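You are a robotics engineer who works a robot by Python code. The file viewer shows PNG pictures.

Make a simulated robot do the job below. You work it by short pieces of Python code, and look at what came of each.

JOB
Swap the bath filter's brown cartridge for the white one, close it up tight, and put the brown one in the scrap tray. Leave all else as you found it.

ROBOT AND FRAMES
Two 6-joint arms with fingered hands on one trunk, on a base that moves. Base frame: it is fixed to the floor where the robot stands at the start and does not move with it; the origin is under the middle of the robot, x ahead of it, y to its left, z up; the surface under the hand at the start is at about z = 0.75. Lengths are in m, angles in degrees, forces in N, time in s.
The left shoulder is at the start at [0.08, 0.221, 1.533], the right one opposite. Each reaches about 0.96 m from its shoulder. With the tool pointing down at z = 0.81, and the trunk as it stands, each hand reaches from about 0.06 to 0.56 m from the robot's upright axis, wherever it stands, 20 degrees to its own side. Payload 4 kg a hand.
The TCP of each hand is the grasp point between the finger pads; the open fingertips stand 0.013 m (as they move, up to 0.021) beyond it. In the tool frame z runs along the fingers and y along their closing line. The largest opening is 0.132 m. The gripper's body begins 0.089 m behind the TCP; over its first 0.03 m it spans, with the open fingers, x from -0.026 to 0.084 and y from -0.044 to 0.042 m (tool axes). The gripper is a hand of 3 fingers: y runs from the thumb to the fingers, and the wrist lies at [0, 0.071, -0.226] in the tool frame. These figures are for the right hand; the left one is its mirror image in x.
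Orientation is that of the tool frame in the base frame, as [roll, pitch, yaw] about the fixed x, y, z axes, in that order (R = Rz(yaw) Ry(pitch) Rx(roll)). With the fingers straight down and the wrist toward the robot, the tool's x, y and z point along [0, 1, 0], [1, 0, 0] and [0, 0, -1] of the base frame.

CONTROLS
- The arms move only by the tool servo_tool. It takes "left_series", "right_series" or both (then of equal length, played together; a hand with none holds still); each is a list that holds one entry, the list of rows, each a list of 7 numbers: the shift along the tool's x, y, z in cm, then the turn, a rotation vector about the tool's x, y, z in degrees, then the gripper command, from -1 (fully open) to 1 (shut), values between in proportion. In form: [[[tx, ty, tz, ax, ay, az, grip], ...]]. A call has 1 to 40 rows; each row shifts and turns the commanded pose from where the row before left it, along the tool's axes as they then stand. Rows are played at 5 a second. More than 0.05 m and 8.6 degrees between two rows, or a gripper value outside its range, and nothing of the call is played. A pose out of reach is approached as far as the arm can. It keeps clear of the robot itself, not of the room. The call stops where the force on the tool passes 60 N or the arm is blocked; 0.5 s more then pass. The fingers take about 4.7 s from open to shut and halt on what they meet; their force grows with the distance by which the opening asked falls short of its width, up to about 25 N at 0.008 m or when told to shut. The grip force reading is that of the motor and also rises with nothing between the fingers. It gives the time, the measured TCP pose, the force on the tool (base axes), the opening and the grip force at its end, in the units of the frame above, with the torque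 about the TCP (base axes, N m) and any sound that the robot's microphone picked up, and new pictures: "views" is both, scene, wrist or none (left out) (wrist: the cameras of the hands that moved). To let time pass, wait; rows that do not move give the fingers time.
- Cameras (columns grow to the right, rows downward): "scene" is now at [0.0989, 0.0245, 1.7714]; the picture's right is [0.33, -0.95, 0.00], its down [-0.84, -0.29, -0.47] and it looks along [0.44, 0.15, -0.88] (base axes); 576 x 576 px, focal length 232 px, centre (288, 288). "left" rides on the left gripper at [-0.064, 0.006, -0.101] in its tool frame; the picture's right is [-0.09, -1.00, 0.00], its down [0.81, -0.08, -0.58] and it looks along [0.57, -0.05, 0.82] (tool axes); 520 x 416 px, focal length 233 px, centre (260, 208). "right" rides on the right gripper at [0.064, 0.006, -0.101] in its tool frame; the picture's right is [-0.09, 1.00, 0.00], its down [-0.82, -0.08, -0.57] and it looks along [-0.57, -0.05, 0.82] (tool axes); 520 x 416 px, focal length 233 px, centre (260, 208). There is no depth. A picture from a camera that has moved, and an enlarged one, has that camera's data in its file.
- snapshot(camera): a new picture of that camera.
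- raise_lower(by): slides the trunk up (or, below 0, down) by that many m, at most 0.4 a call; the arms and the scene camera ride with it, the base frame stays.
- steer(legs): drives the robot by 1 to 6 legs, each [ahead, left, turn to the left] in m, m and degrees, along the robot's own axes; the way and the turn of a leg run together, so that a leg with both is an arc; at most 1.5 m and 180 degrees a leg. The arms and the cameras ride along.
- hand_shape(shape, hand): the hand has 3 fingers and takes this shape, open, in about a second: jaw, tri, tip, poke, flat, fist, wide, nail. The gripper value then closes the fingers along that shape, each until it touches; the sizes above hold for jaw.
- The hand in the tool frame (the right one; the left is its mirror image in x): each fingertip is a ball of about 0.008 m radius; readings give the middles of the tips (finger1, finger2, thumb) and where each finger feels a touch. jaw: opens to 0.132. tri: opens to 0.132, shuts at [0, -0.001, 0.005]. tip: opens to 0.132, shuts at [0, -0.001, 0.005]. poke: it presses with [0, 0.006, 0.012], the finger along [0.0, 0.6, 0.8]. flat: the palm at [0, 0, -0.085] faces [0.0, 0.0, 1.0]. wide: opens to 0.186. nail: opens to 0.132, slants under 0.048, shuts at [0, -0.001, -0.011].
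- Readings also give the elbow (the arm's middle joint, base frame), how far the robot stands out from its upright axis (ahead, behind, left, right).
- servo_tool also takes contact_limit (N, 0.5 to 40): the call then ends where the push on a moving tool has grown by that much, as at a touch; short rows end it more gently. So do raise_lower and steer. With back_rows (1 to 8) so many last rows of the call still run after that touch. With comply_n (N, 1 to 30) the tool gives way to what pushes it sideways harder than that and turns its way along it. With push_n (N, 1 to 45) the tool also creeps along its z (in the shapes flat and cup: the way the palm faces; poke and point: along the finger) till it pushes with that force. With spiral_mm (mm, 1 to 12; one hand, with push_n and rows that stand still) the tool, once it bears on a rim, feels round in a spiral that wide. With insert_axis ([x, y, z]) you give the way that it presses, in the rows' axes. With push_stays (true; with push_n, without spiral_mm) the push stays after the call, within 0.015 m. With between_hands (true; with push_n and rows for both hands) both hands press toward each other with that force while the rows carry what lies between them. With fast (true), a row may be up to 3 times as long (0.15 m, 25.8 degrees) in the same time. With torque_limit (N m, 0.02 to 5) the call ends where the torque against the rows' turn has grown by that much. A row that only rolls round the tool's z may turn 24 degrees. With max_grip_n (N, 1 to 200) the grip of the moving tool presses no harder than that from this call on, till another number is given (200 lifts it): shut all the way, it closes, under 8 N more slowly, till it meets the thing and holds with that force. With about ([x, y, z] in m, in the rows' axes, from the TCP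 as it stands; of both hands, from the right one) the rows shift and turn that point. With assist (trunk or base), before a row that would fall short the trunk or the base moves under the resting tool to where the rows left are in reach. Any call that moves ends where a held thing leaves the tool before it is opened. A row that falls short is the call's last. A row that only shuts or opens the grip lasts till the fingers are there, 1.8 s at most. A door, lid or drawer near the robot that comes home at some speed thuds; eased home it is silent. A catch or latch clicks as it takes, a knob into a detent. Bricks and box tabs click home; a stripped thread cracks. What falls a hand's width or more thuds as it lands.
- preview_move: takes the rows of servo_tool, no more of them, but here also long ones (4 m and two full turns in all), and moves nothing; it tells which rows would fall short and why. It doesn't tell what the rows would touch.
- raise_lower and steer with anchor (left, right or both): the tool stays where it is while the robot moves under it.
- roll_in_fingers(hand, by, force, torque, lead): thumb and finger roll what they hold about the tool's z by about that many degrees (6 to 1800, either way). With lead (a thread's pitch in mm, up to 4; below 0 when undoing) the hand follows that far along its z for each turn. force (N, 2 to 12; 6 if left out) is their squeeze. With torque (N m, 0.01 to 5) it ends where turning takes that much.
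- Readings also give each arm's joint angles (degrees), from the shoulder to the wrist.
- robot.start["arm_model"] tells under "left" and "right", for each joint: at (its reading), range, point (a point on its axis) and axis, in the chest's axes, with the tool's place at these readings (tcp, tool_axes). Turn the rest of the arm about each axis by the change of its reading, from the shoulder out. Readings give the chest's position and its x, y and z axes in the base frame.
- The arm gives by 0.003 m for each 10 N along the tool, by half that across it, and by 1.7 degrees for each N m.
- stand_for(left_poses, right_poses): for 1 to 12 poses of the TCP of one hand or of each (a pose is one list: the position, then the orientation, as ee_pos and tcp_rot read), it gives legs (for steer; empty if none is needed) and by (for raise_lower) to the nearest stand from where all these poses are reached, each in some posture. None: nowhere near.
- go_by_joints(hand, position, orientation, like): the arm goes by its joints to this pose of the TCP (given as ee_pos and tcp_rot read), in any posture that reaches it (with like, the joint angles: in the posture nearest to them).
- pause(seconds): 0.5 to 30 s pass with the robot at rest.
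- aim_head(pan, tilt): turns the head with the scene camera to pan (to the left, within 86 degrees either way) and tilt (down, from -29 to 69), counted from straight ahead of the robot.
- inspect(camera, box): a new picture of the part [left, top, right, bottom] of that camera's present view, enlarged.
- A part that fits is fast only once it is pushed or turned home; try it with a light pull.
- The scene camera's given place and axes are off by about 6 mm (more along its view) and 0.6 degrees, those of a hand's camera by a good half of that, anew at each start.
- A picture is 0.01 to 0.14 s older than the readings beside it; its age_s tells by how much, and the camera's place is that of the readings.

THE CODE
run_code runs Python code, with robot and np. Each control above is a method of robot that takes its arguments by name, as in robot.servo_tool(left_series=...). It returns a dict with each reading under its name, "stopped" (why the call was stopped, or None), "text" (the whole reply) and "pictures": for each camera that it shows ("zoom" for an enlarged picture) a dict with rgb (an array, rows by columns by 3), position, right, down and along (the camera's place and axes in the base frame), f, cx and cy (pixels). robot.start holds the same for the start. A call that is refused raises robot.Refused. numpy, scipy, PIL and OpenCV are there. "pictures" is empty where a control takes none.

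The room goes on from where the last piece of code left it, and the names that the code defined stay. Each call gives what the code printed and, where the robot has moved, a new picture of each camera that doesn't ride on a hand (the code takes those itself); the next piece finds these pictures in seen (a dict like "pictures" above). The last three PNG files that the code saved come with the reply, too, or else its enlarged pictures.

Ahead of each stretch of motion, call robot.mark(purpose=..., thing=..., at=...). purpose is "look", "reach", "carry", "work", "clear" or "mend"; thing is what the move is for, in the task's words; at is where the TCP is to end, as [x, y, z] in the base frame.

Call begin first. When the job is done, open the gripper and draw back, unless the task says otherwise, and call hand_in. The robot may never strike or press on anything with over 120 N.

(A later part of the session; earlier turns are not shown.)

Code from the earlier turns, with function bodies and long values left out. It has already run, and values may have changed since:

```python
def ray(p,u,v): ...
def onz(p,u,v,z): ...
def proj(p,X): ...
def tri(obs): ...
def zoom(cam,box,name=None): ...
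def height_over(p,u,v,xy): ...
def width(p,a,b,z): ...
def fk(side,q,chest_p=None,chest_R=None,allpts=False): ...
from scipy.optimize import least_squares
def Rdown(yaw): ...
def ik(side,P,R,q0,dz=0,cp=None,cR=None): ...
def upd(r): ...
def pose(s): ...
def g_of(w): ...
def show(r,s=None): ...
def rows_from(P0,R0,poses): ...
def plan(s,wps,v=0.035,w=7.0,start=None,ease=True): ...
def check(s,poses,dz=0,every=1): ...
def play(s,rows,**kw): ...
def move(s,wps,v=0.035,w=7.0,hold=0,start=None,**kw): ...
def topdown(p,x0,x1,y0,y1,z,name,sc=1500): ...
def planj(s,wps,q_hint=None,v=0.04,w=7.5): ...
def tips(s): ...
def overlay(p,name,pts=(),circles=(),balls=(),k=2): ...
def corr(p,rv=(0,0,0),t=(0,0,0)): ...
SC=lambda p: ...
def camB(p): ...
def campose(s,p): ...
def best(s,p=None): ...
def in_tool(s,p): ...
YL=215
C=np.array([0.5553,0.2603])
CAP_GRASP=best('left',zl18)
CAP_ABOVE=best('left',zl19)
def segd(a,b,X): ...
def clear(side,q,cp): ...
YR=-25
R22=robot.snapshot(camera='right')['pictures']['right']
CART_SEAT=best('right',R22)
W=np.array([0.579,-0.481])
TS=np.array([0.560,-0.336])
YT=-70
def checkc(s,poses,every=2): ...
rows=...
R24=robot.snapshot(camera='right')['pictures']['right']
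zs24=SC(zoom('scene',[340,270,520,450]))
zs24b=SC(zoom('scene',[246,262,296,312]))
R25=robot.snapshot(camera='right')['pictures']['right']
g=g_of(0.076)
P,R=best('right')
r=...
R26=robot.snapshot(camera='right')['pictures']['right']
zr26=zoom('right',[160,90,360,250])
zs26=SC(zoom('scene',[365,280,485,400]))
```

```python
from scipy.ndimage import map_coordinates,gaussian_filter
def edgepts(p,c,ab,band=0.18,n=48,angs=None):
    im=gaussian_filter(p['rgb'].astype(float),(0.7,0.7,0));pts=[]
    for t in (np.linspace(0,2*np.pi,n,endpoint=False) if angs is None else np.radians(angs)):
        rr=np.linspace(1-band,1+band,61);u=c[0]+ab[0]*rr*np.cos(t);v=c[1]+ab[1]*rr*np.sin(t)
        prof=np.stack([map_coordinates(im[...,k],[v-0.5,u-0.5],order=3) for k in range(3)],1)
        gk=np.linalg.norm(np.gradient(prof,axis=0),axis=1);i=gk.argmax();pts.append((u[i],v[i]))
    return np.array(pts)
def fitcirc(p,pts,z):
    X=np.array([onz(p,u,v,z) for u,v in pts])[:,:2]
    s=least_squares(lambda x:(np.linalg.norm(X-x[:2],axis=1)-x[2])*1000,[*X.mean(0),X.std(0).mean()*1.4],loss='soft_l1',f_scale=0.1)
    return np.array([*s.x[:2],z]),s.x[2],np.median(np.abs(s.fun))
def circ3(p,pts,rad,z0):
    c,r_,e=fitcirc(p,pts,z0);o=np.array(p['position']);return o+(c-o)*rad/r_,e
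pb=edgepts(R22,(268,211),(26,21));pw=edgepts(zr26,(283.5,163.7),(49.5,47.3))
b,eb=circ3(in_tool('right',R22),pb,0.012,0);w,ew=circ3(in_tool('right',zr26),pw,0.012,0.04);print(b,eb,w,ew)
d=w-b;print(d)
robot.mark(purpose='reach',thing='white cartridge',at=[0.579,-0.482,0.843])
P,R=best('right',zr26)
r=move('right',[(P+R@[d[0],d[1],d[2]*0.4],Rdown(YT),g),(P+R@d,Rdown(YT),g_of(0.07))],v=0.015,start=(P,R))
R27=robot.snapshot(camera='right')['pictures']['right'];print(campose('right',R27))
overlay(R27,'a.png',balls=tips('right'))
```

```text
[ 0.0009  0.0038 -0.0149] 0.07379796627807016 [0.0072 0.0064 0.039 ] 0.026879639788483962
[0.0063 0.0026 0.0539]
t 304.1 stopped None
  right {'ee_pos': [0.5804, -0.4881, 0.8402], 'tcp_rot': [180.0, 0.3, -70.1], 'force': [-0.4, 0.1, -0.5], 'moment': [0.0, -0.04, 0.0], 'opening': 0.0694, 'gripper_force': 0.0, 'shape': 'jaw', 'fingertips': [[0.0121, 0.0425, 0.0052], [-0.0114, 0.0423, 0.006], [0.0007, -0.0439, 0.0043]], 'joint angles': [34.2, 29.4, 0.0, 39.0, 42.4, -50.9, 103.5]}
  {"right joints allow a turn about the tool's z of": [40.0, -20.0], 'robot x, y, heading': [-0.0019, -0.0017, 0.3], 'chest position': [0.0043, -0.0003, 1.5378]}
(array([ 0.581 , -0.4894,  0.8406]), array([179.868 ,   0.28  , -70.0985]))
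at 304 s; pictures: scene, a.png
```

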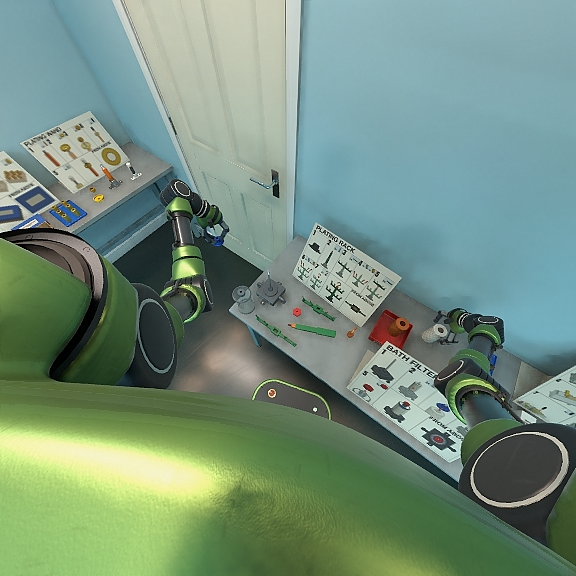

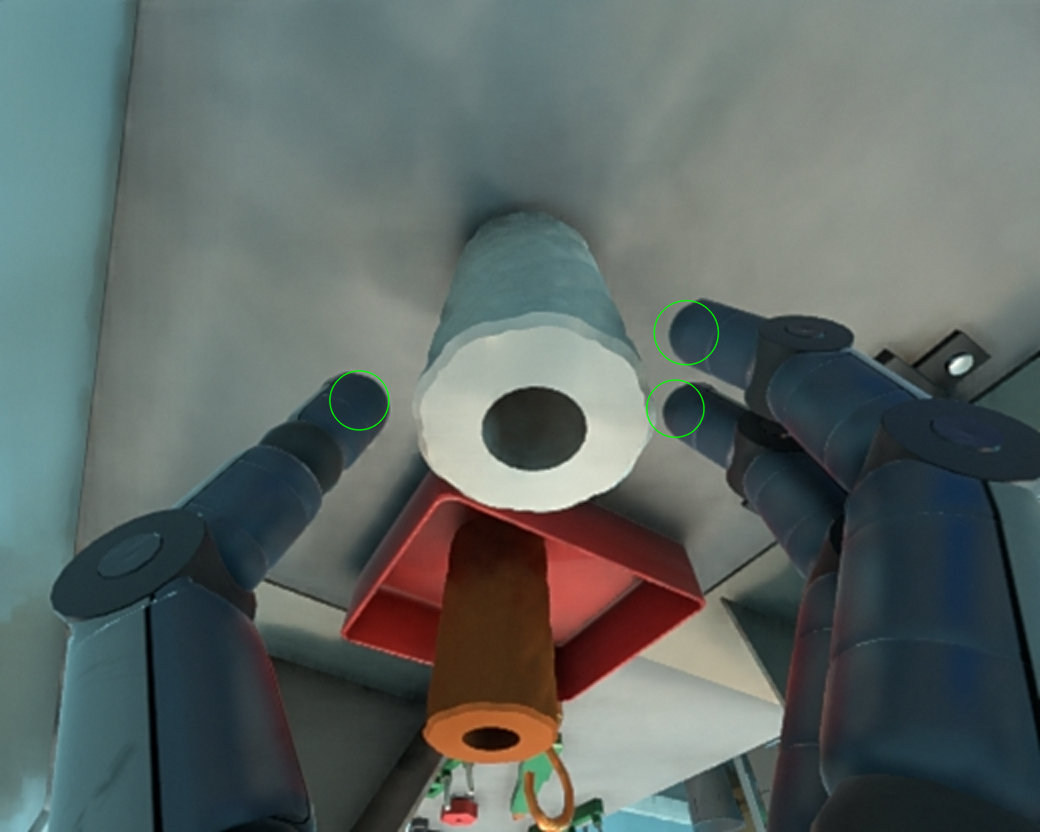

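```python
r=play('right',[[-0.07,-0.02,-0.12,0,0,0,g_of(0.062)]]+[[0,0,0,0,0,0,1]]*3,max_grip_n=15);show(r,'right')
R28=robot.snapshot(camera='right')['pictures']['right'];print(campose('right',R28))
overlay(R28,'a.png',balls=tips('right'))
print(circ3(in_tool('right',R28),edgepts(R28,(268,212),(26,21)),0.012,0),b)
P,R=best('right',R28)
Pc=CART_SEAT[0]
rows,poses=plan('right',[(P+[0,0,0.06],R,1),([0.555,-0.45,1.02],Rdown(YT),1),([0.525,-0.30,1.08],Rdown(-63),1),([0.52,-0.05,1.095],Rdown(-42),1),([Pc[0]-0.002,Pc[1]-0.012,1.093],Rdown(YR),1),([Pc[0],Pc[1],1.08],Rdown(YR),1)],v=0.033,w=6,start=(P,R))
checkc('right',poses,3)
pv=robot.preview_move(right_series=[rows])['text'];print(pv)
```

```text
t 305.8 stopped None
  right {'ee_pos': [0.579, -0.4879, 0.8412], 'tcp_rot': [179.9, 0.3, -70.1], 'force': [0.6, -0.4, -1.0], 'mean force': [-0.19, 0.28, 0.32], 'moment': [-0.03, 0.02, 0.03], 'opening': 0.0492, 'gripper_force': 15.3, 'shape': 'jaw', 'fingertips': [[0.0124, 0.0322, 0.005], [-0.0121, 0.0335, 0.0051], [-0.0006, -0.032, 0.0033]], 'touch': [[0.0102, 0.0278, 0.0057], [-0.0096, 0.0268, 0.0045], [0.0008, -0.0263, 0.0028]], 'joint angles': [34.1, 28.9, 0.0, 39.9, 42.0, -51.2, 104.1]}
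  {"right joints allow a turn about the tool's z of": [40.0, -20.0], 'robot x, y, heading': [-0.0019, -0.0017, 0.3], 'chest position': [0.0042, -0.0003, 1.5378]}
(array([ 0.5804, -0.4864,  0.8416]), array([179.8881,   0.3513, -70.0055]))
(array([ 0.0015,  0.004 , -0.0153]), np.float64(0.07366329117248008)) [ 0.0009  0.0038 -0.0149]
0 [ 0.5797 -0.4871  0.853 ] [ 34  28   0  43  41 -53 107] 0.0 [0.162 0.078 0.078 0.186 0.217 0.201] 0.223
3 [ 0.5755 -0.4822  0.9427] [ 33  22   0  69  34 -68 120] 0.0 [0.161 0.093 0.104 0.19  0.215 0.171] 0.207
6 [ 0.5528 -0.4445  1.0259] [ 31  16   0  92  31 -81 131] 0.0 [0.17  0.116 0.131 0.196 0.221 0.136] 0.176
9 [ 0.5315 -0.357   1.0682] [ 23   9   0 107  28 -87 139] 0.0 [0.189 0.136 0.151 0.183 0.208 0.091] 0.113
12 [ 0.5235 -0.2584  1.0844] [ 10   6   0 115  25 -88 146] 0.0 [0.203 0.15  0.165 0.178 0.194 0.099] 0.079
15 [ 0.521  -0.1603  1.0918] [ -3   6   0 116  22 -88 150] 0.0 [0.206 0.158 0.173 0.19  0.197 0.098] 0.108
18 [ 0.52   -0.0612  1.095 ] [-16   9   0 113  20 -86 154] 0.0 [0.202 0.163 0.178 0.237 0.219 0.145] 0.144
21 [0.5246 0.0407 1.0949] [-27  15   0 104  16 -82 158] 0.0 [0.197 0.182 0.197 0.265 0.24  0.221] 0.176
24 [0.5368 0.1442 1.0945] [-36  25   0  89  15 -77 159] 0.0 [0.21  0.216 0.24  0.288 0.26  0.253] 0.201
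27 [0.5502 0.235  1.0933] [-42  36   0  70  15 -69 157] 0.0 [0.252 0.262 0.299 0.307 0.276 0.28 ] 0.221
29 [0.5541 0.2599 1.08  ] [-43  40   0  62  15 -65 156] 0.0 [0.269 0.279 0.315 0.305 0.272 0.28 ] 0.22
every row is in reach
right fingertips at the last pose, as now bent (base frame): [[0.55, 0.226, 1.073], [0.528, 0.237, 1.073], [0.566, 0.29, 1.075]]
at 306 s; pictures: scene, a.png
```

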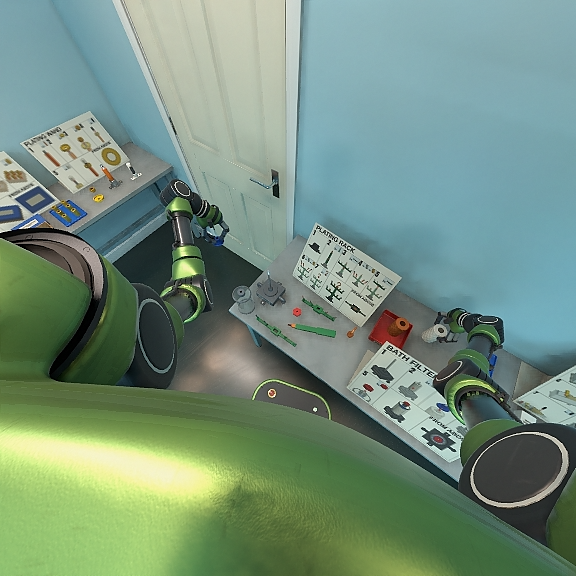

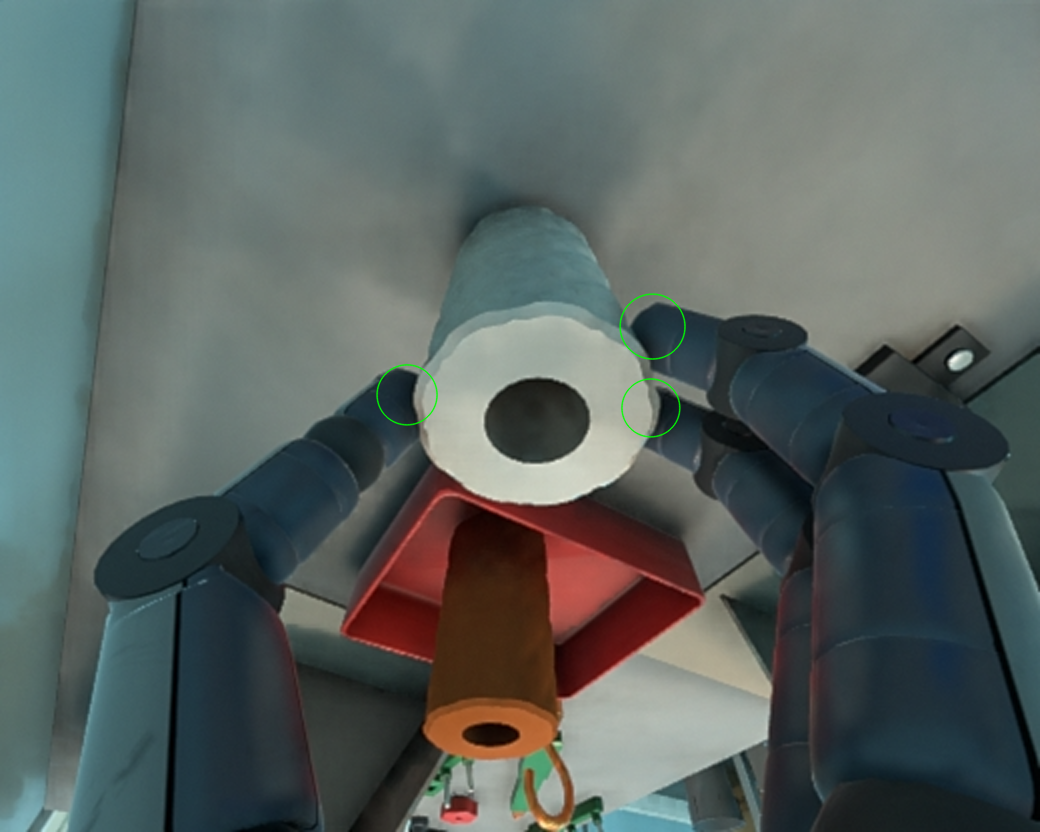

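```python
robot.mark(purpose='carry',thing='white cartridge',at=[*C,0.886])
r=play('right',rows);show(r,'right')
R29=robot.snapshot(camera='right')['pictures']['right'];print(campose('right',R29))
overlay(R29,'a.png',balls=tips('right'))
P,R=best('right',R29)
zs29=SC(zoom('scene',[235,235,305,305]));overlay(zs29,'b.png',balls=tips('right'),k=2,pts=[[*C,0.9605]],circles=[([*C,P[2]-0.092],0.0275)])
Lw=zoom('left',[320,200,520,360]);overlay(Lw,'c.png',pts=[[*C,0.9605]],circles=[([*C,P[2]-0.092],0.0275)],k=1)
```

```text
t 312.8 stopped None
  right {'ee_pos': [0.5518, 0.2614, 1.0773], 'tcp_rot': [179.9, -0.2, -25.2], 'force': [-0.4, 0.3, -0.5], 'moment': [-0.03, 0.01, 0.02], 'opening': 0.0489, 'gripper_force': 15.2, 'shape': 'jaw', 'fingertips': [[0.0124, 0.0322, 0.005], [-0.012, 0.032, 0.0051], [-0.0006, -0.032, 0.0033]], 'touch': [[0.0097, 0.027, 0.0051], [-0.0095, 0.0277, 0.005], [0.0001, -0.0265, 0.0034]], 'joint angles': [-43.6, 38.2, 0.0, 64.7, 14.6, -65.4, 157.1]}
  {"right joints allow a turn about the tool's z of": [10.0, -70.0], 'robot x, y, heading': [-0.0019, -0.0017, 0.3], 'chest position': [0.0051, 0.0035, 1.5374]}
(array([0.5517, 0.2612, 1.0775]), array([179.8492,  -0.1317, -25.1489]))
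at 313 s; pictures: scene, a.png, b.png, c.png
```

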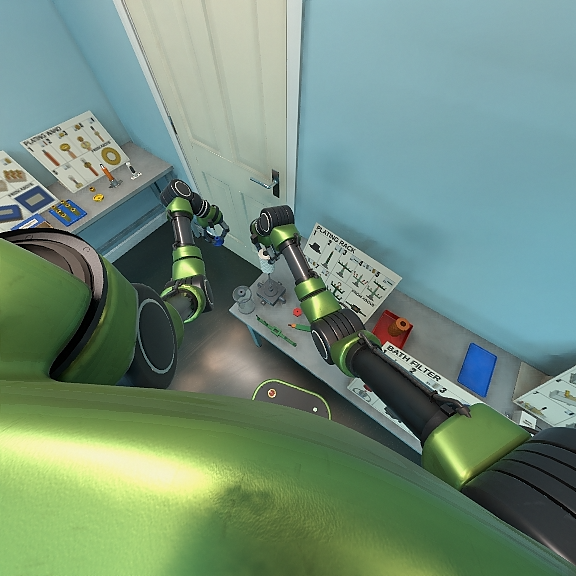

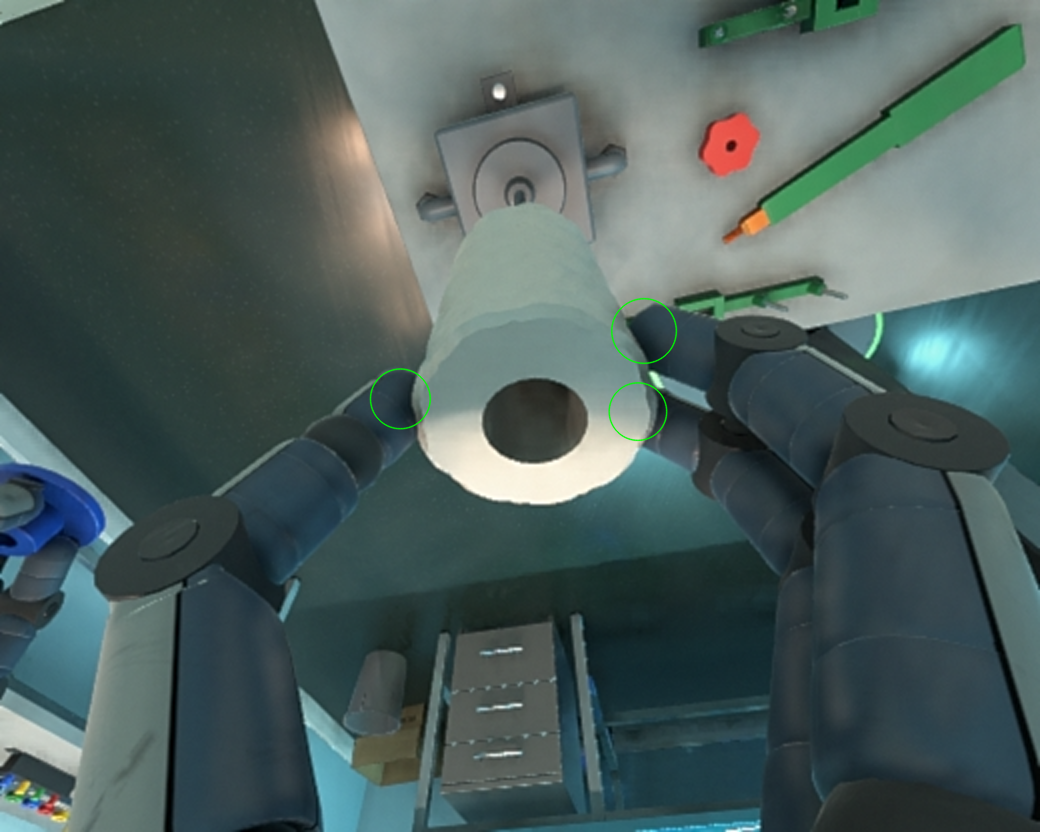

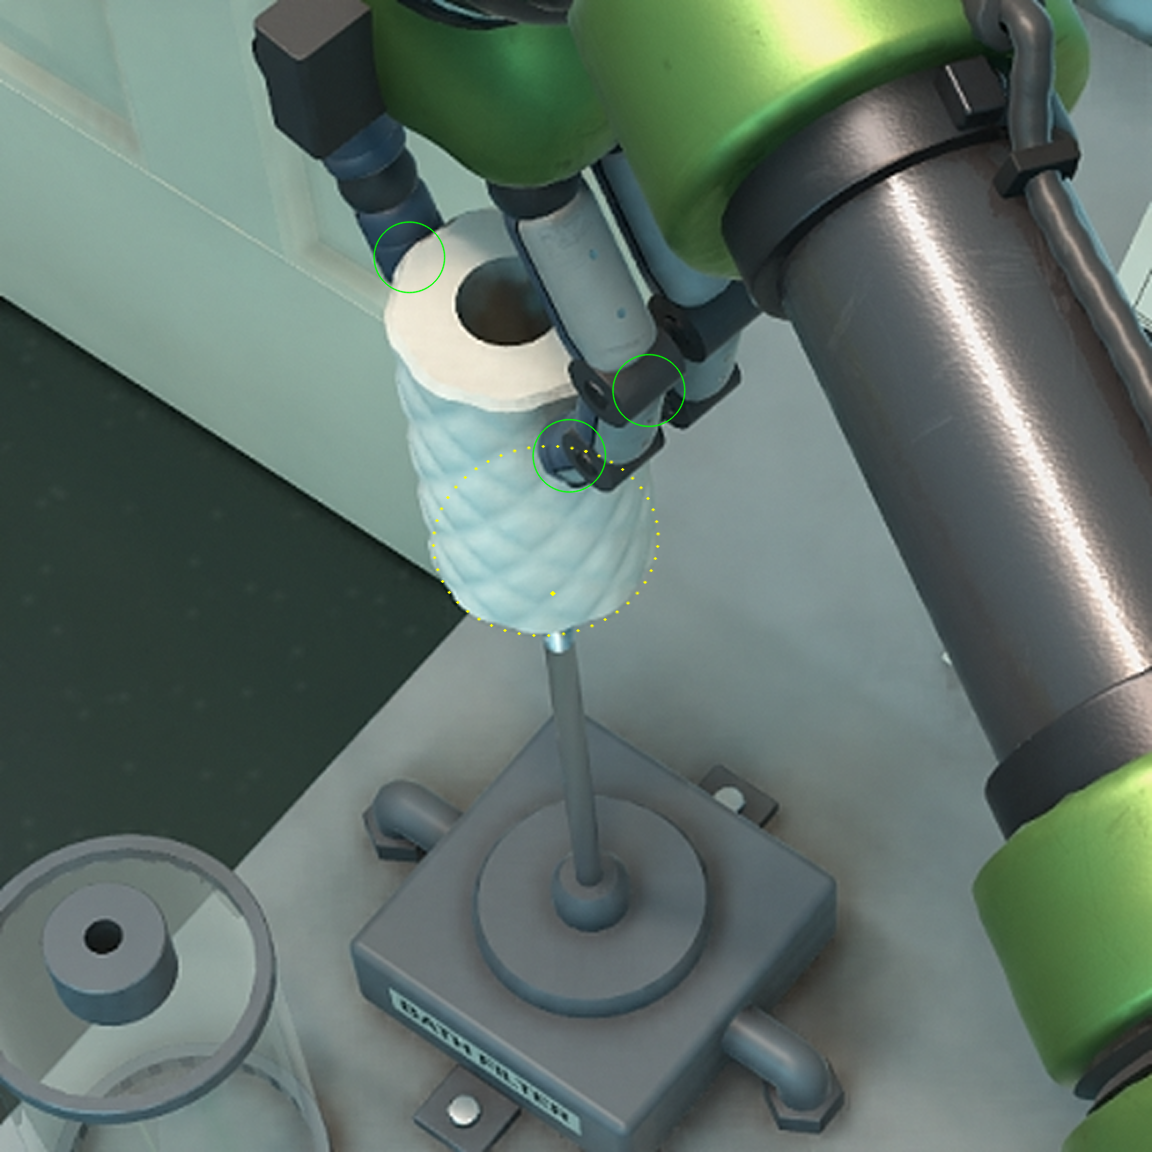

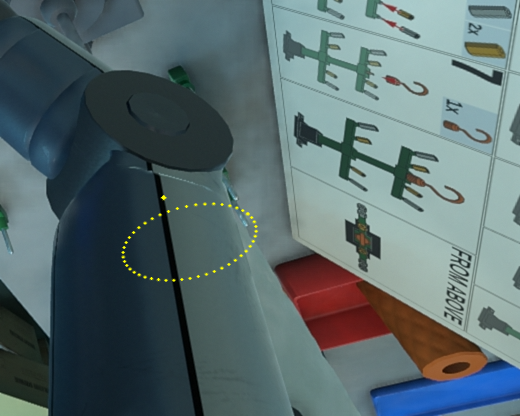

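```python
r=upd(robot.raise_lower(by=-0.055,contact_limit=5));show(r,'right')
if not r['stopped']:
    P,R=best('right')
    r=move('right',[([Pc[0],Pc[1]-0.0005,0.98],Rdown(YR),1),([Pc[0],Pc[1]-0.0005,0.918],Rdown(YR),1)],v=0.015,start=(P,R))
R30=robot.snapshot(camera='right')['pictures']['right'];print(campose('right',R30))
overlay(R30,'a.png',balls=tips('right'))
P,R=best('right',R30)
zs30=SC(zoom('scene',[235,245,305,315]));overlay(zs30,'b.png',balls=tips('right'),k=2,pts=[[*C,0.9605]],circles=[([*C,P[2]-0.092],0.0275),([*C,0.793],0.034)])
```

```text
t 316.9 stopped None
  right {'ee_pos': [0.5508, 0.2611, 1.0213], 'tcp_rot': [179.9, -0.2, -25.2], 'force': [0.4, -0.3, -1.2], 'moment': [-0.01, 0.02, -0.02], 'opening': 0.0489, 'gripper_force': 15.1, 'shape': 'jaw', 'fingertips': [[0.0124, 0.0322, 0.005], [-0.012, 0.032, 0.0051], [-0.0006, -0.032, 0.0033]], 'touch': [[0.0093, 0.0271, 0.0045], [-0.0097, 0.0266, 0.0053], [0.0011, -0.026, 0.0035]], 'joint angles': [-43.5, 38.0, 0.0, 64.8, 14.7, -65.3, 157.0]}
  {'robot x, y, heading': [-0.0019, -0.0017, 0.3], 'chest position': [0.0038, 0.0018, 1.4832]}
t 319.3 stopped None
  right {'ee_pos': [0.5529, 0.259, 0.9179], 'tcp_rot': [179.9, -0.2, -25.2], 'force': [0.4, -0.1, -0.4], 'moment': [0.02, -0.01, 0.0], 'opening': 0.0489, 'gripper_force': 15.3, 'shape': 'jaw', 'fingertips': [[0.0124, 0.0322, 0.005], [-0.012, 0.032, 0.0051], [-0.0004, -0.0318, 0.004]], 'touch': [[0.0102, 0.0272, 0.005], [-0.0094, 0.027, 0.005], [0.0001, -0.0261, 0.004]], 'joint angles': [-43.3, 39.2, 0.0, 45.3, 18.3, -47.8, 150.5]}
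  {"right joints allow a turn about the tool's z of": [10.0, -30.0], 'robot x, y, heading': [-0.0019, -0.0017, 0.3], 'chest position': [0.0039, 0.0018, 1.4832]}
(array([0.5531, 0.2588, 0.9188]), array([179.8915,  -0.2254, -25.1132]))
at 319 s; pictures: scene, a.png, b.png
```

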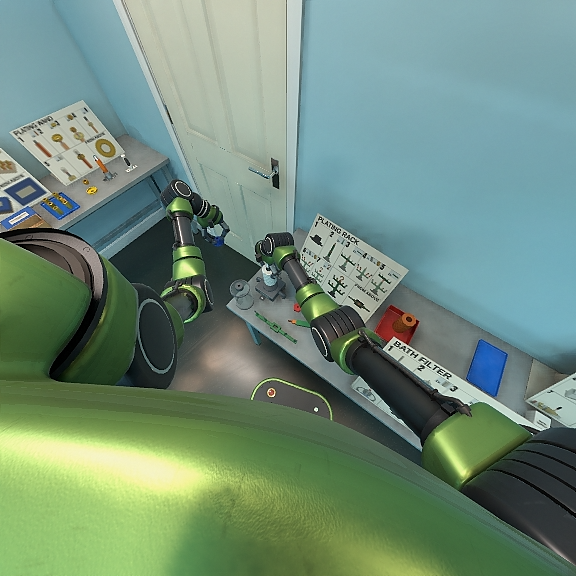

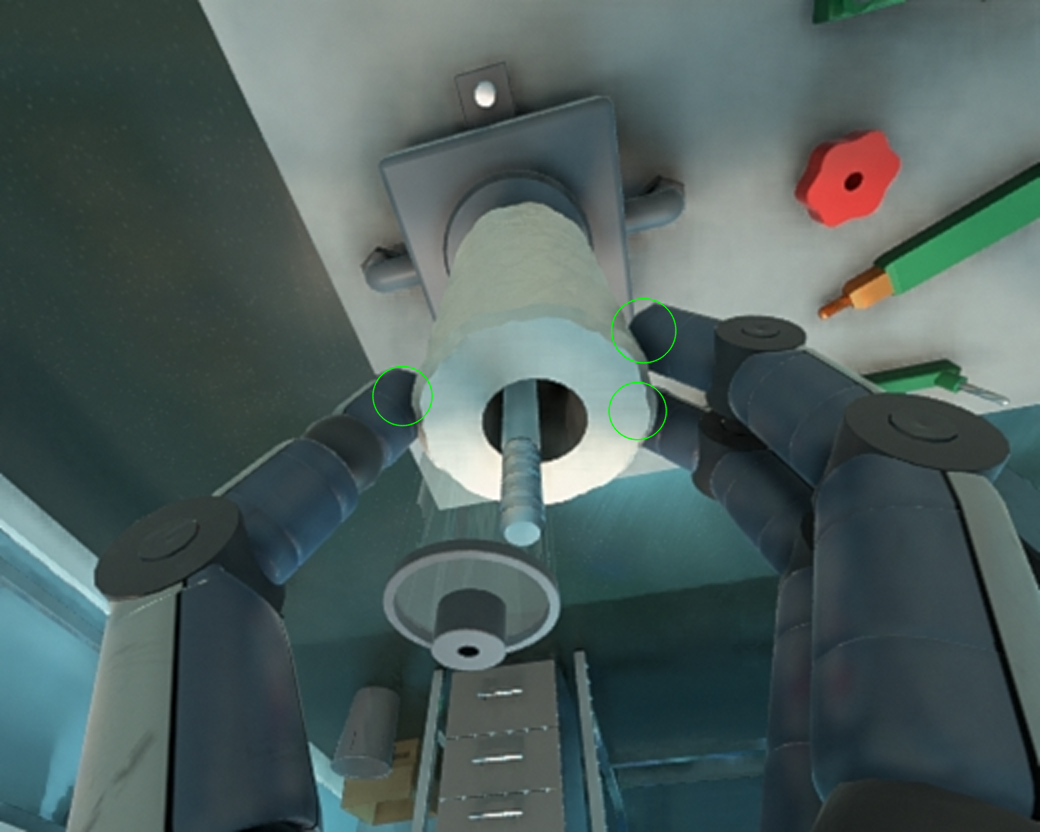

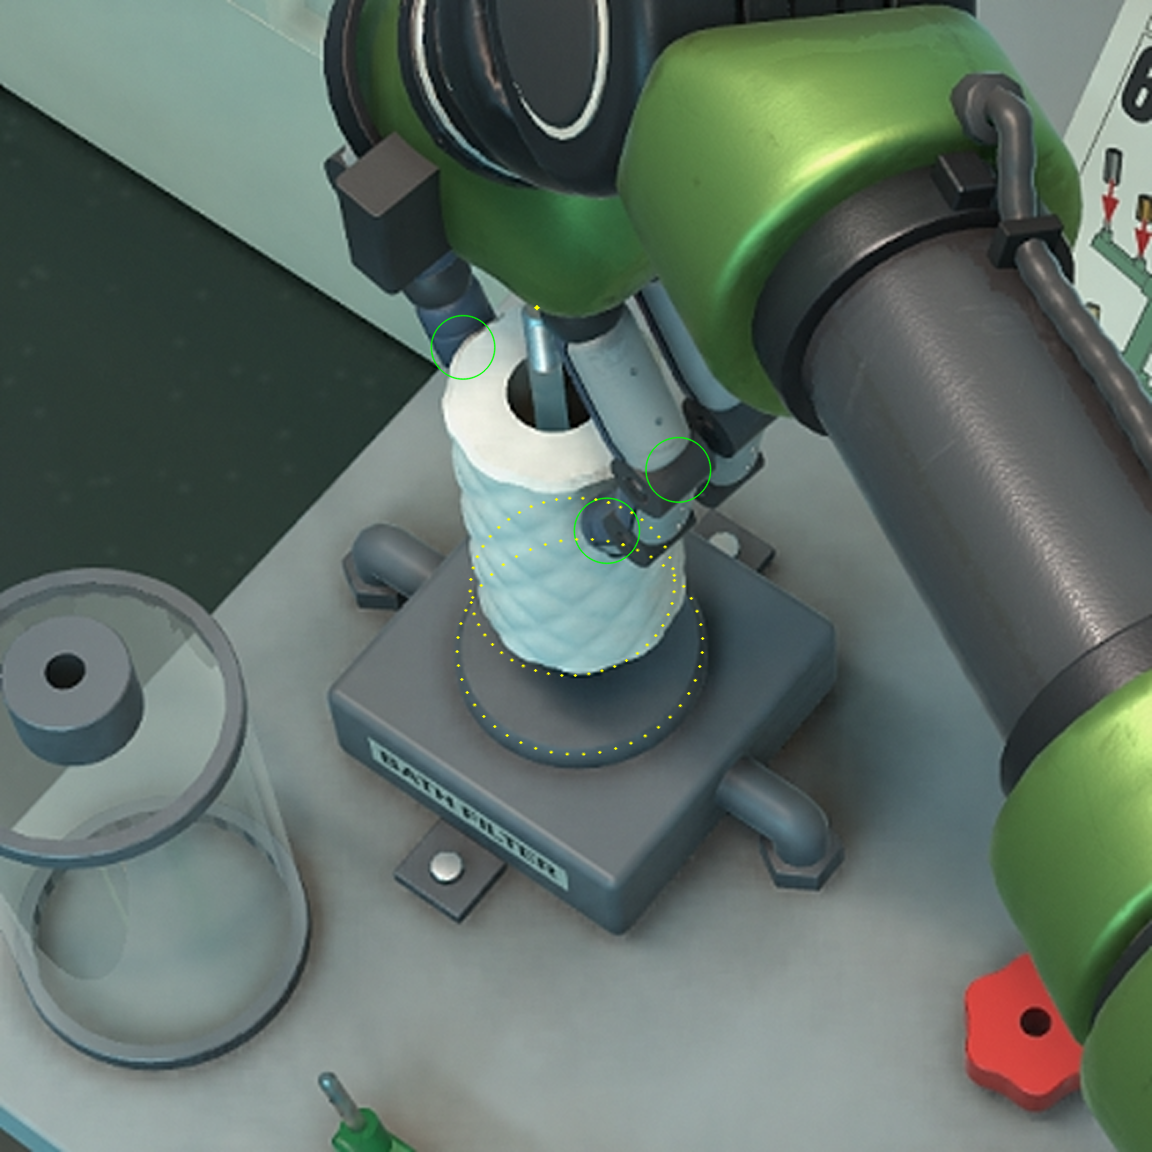

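```python
r=play('right',[[-0.04,-0.13,0.4,0,0,0,1]]*2+[[0,0,0.4,0,0,0,1]]*3+[[0,0,0.2,0,0,0,1]]*10,contact_limit=6);show(r,'right')
R31=robot.snapshot(camera='right')['pictures']['right'];print(campose('right',R31),CART_SEAT[0])
overlay(R31,'a.png')
zs31=SC(zoom('scene',[235,245,305,315]));overlay(zs31,'b.png',k=2,circles=[([*C,0.793],0.0275)])
```

```text
t 322.9 stopped stopped in row 15 (right hand): the force on the tool changed by as much as was asked; the commanded pose now lies on the row's line, as far along as the tool got
  right {'ee_pos': [0.5544, 0.2623, 0.8845], 'tcp_rot': [179.8, -0.2, -25.2], 'force': [-1.3, 0.2, 1.9], 'moment': [-0.06, 0.02, 0.0], 'opening': 0.0491, 'gripper_force': 14.6, 'shape': 'jaw', 'fingertips': [[0.0124, 0.0322, 0.005], [-0.012, 0.032, 0.0051], [-0.0004, -0.0318, 0.004]], 'touch': [[0.01, 0.027, 0.0046], [-0.0098, 0.0275, 0.0042], [0.0008, -0.0255, 0.0038]], 'joint angles': [-43.4, 44.1, 0.0, 30.3, 21.8, -38.4, 145.7]}
  {"right joints allow a turn about the tool's z of": [10.0, -10.0], 'robot x, y, heading': [-0.0019, -0.0017, 0.3], 'chest position': [0.004, 0.0019, 1.4831], 'stopped in row 15 (right hand)': "the force on the tool changed by as much as was asked; the commanded pose now lies on the row's line, as far along as the tool got"}
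(array([0.5549, 0.2628, 0.8839]), array([179.8703,  -0.1188, -25.1898])) [0.5541 0.2599 0.8858]
at 323 s; pictures: scene, a.png, b.png
```

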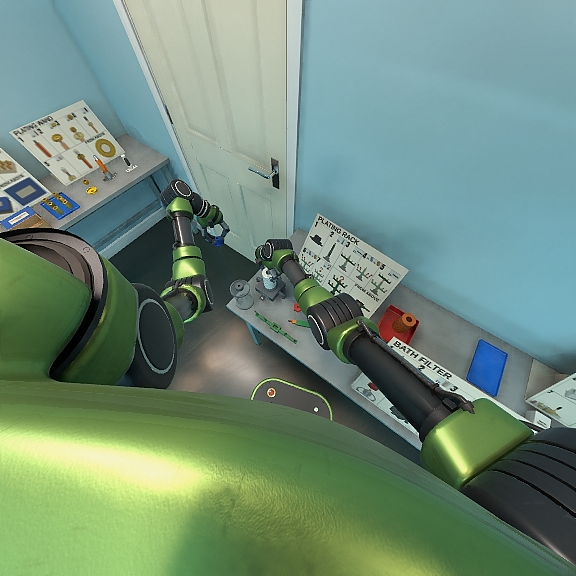

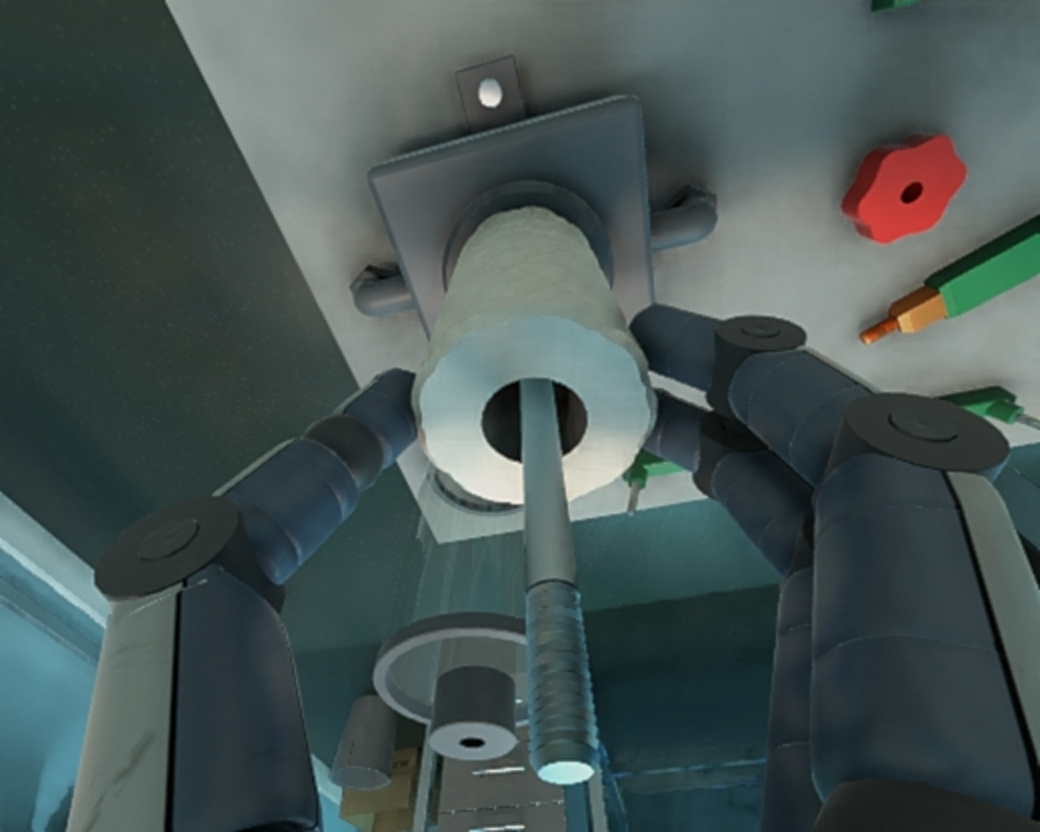

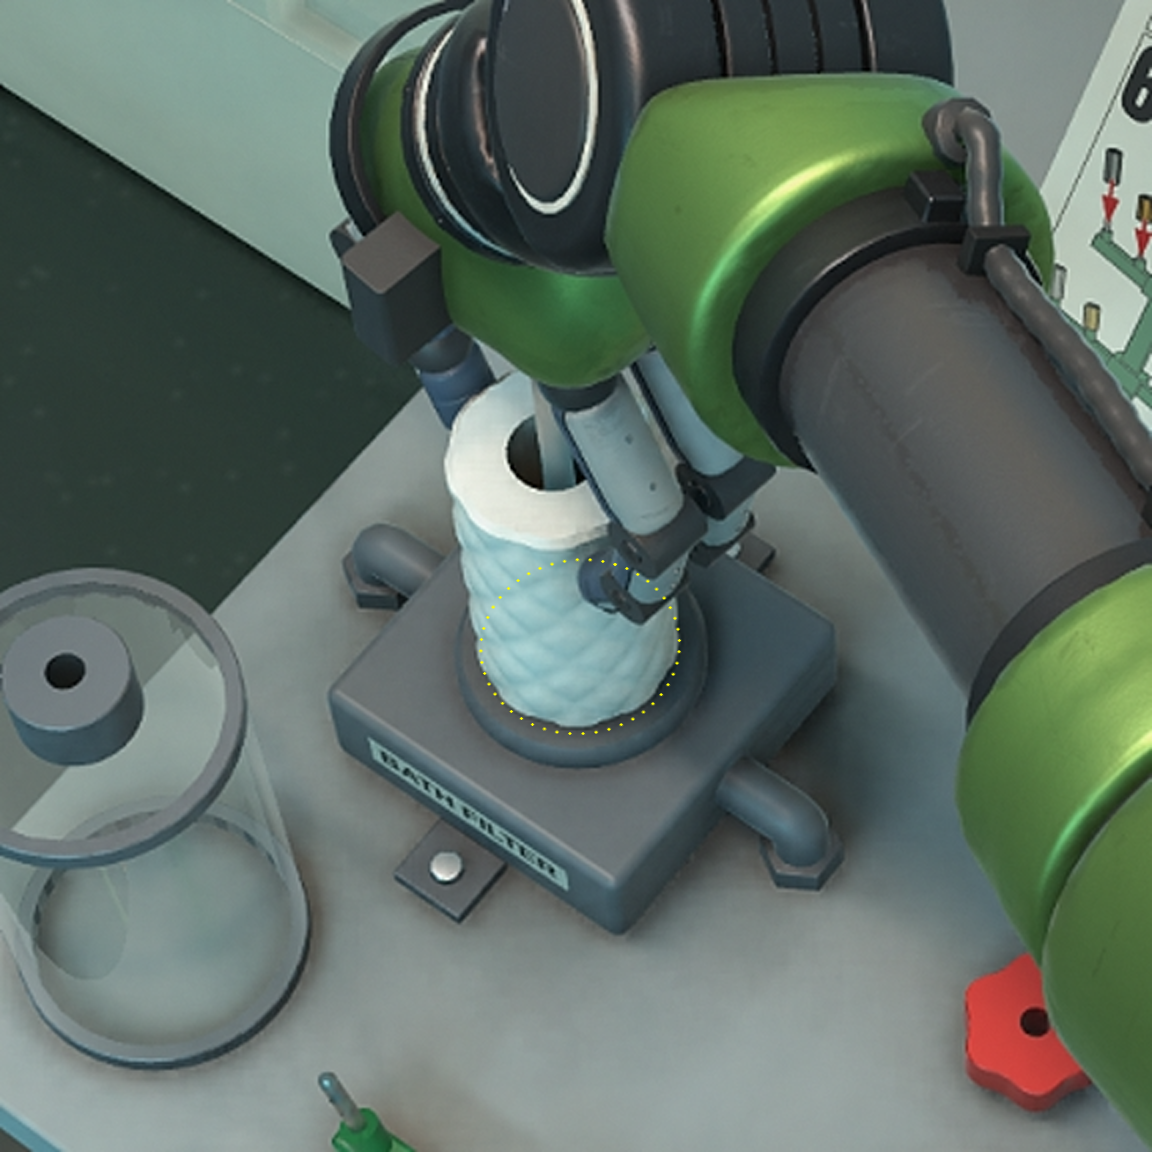

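```python
RP=np.array([0.49,-0.08,1.04])
robot.mark(purpose='clear',thing='white cartridge',at=list(RP))
g=g_of(0.076)
r=play('right',[[0,0.07,0,0,0,0,1],[0,0,0,0,0,0,g]]);show(r,'right')
r=upd(robot.raise_lower(by=0.05));show(r)
P,R=best('right')
rowsR,posesR=plan('right',[([P[0],P[1],0.99],R,g),([P[0]-0.004,P[1]-0.02,1.012],Rdown(-26),g),(RP,Rdown(-42),g)],v=0.033,start=(P,R))
Pl,Rl=best('left');Pa=(CAP_ABOVE[0]+CAP_GRASP[0])/2;print(Pa)
rowsL,posesL=plan('left',[([Pa[0]+0.002,Pa[1]+0.015,1.022],Rdown(YL),1),([Pa[0],Pa[1],1.008],Rdown(YL),1)],v=0.028,start=(Pl,Rl))
rowsL=[[0,0,0,0,0,0,1]]*7+rowsL
n=max(len(rowsL),len(rowsR));rowsL+=[[0,0,0,0,0,0,1]]*(n-len(rowsL));rowsR+=[[0,0,0,0,0,0,g]]*(n-len(rowsR))
pv=robot.preview_move(left_series=[rowsL],right_series=[rowsR])['text'];print(pv);assert pv.startswith('every')
robot.mark(purpose='carry',thing="bath filter's blue cap",at=[Pa[0],Pa[1],1.008])
r=upd(robot.servo_tool(left_series=[rowsL],right_series=[rowsR]));show(r)
zl32=zoom('left',[160,110,360,270]);print(campose('left',zl32))
overlay(zl32,'a.png')
zs32=SC(zoom('scene',[240,250,300,310]));overlay(zs32,'b.png',k=2)
Rw=robot.snapshot(camera='right')['pictures']['right'];overlay(Rw,'c.png',pts=[[*C,0.9605]])
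```

```text
t 325.1 stopped None
  right {'ee_pos': [0.5553, 0.2616, 0.8831], 'tcp_rot': [179.9, -0.2, -25.2], 'force': [1.1, 0.2, -0.8], 'moment': [0.0, -0.01, 0.0], 'opening': 0.0739, 'gripper_force': 0.1, 'shape': 'jaw', 'fingertips': [[0.0117, 0.0466, 0.0049], [-0.0117, 0.0449, 0.0042], [0.0, -0.0467, 0.0038]], 'joint angles': [-43.4, 43.7, 0.0, 30.9, 21.8, -38.5, 145.8]}
  {"right joints allow a turn about the tool's z of": [10.0, -10.0], 'robot x, y, heading': [-0.0019, -0.0017, 0.3], 'chest position': [0.0038, 0.0018, 1.4832]}
t 326.5 stopped None
  left {'ee_pos': [0.5857, 0.4824, 1.0381], 'tcp_rot': [-179.9, -0.1, -145.1], 'force': [0.3, 0.9, -0.8], 'moment': [0.01, 0.02, 0.02], 'opening': 0.014, 'gripper_force': 7.0, 'shape': 'tip', 'fingertips': [[-0.0116, 0.0155, 0.0052], [0.0121, 0.0143, 0.0048], [0.0002, -0.0144, 0.0043]], 'touch': [[-0.0083, 0.0109, 0.005], [0.0077, 0.0083, 0.0047], [-0.0003, -0.0081, 0.0044]], 'joint angles': [34.5, 29.5, 0.0, 73.7, 40.7, -99.7, 98.8]}
  right {'ee_pos': [0.5556, 0.2623, 0.9329], 'tcp_rot': [179.9, -0.2, -25.2], 'force': [0.0, 0.4, -0.3], 'moment': [-0.03, 0.01, 0.03], 'opening': 0.0739, 'gripper_force': 0.1, 'shape': 'jaw', 'fingertips': [[0.0117, 0.0466, 0.0049], [-0.0117, 0.0449, 0.0042], [0.0, -0.0467, 0.0038]], 'joint angles': [-43.4, 43.8, 0.0, 30.7, 21.9, -38.4, 145.6]}
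  {'robot x, y, heading': [-0.0019, -0.0017, 0.3], 'chest position': [0.0056, 0.0019, 1.5337]}
[0.5549 0.2553 0.9604]
every row is in reach
left fingertips at the last pose, as now bent (base frame): [[0.555, 0.275, 1.003], [0.536, 0.26, 1.004], [0.562, 0.244, 1.004]]
right fingertips at the last pose, as now bent (base frame): [[0.469, -0.124, 1.035], [0.452, -0.107, 1.035], [0.521, -0.047, 1.036]]
t 331.7 stopped None
  left {'ee_pos': [0.5539, 0.2579, 1.0088], 'tcp_rot': [-179.9, -0.1, -145.1], 'force': [0.3, -0.1, -0.6], 'moment': [0.0, -0.01, 0.02], 'opening': 0.0138, 'gripper_force': 7.3, 'shape': 'tip', 'fingertips': [[-0.0116, 0.0155, 0.0052], [0.0114, 0.0142, 0.0049], [0.0002, -0.0144, 0.0043]], 'touch': [[-0.0078, 0.011, 0.0051], [0.0081, 0.0096, 0.0049], [-0.0005, -0.0066, 0.0038]], 'joint angles': [12.4, 10.2, 0.0, 96.8, 36.5, -89.3, 117.9]}
  right {'ee_pos': [0.4904, -0.0828, 1.0396], 'tcp_rot': [180.0, 0.6, -41.6], 'force': [-0.3, -0.5, -1.0], 'moment': [0.0, -0.02, -0.01], 'opening': 0.074, 'gripper_force': 0.0, 'shape': 'jaw', 'fingertips': [[0.0117, 0.0466, 0.0049], [-0.0117, 0.0449, 0.0042], [0.0001, -0.0468, 0.004]], 'joint angles': [-13.1, 1.1, 0.0, 113.3, 22.4, -80.8, 148.0]}
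  {"left joints allow a turn about the tool's z of": [40.0, -50.0], "right joints allow a turn about the tool's z of": [20.0, -60.0], 'robot x, y, heading': [-0.0019, -0.0017, 0.3], 'chest position': [0.0031, 0.0004, 1.5345]}
(array([0.5562, 0.2587, 1.0066]), array([-179.9408,   -0.0951, -145.0732]))
at 332 s; pictures: scene, a.png, b.png, c.png
```

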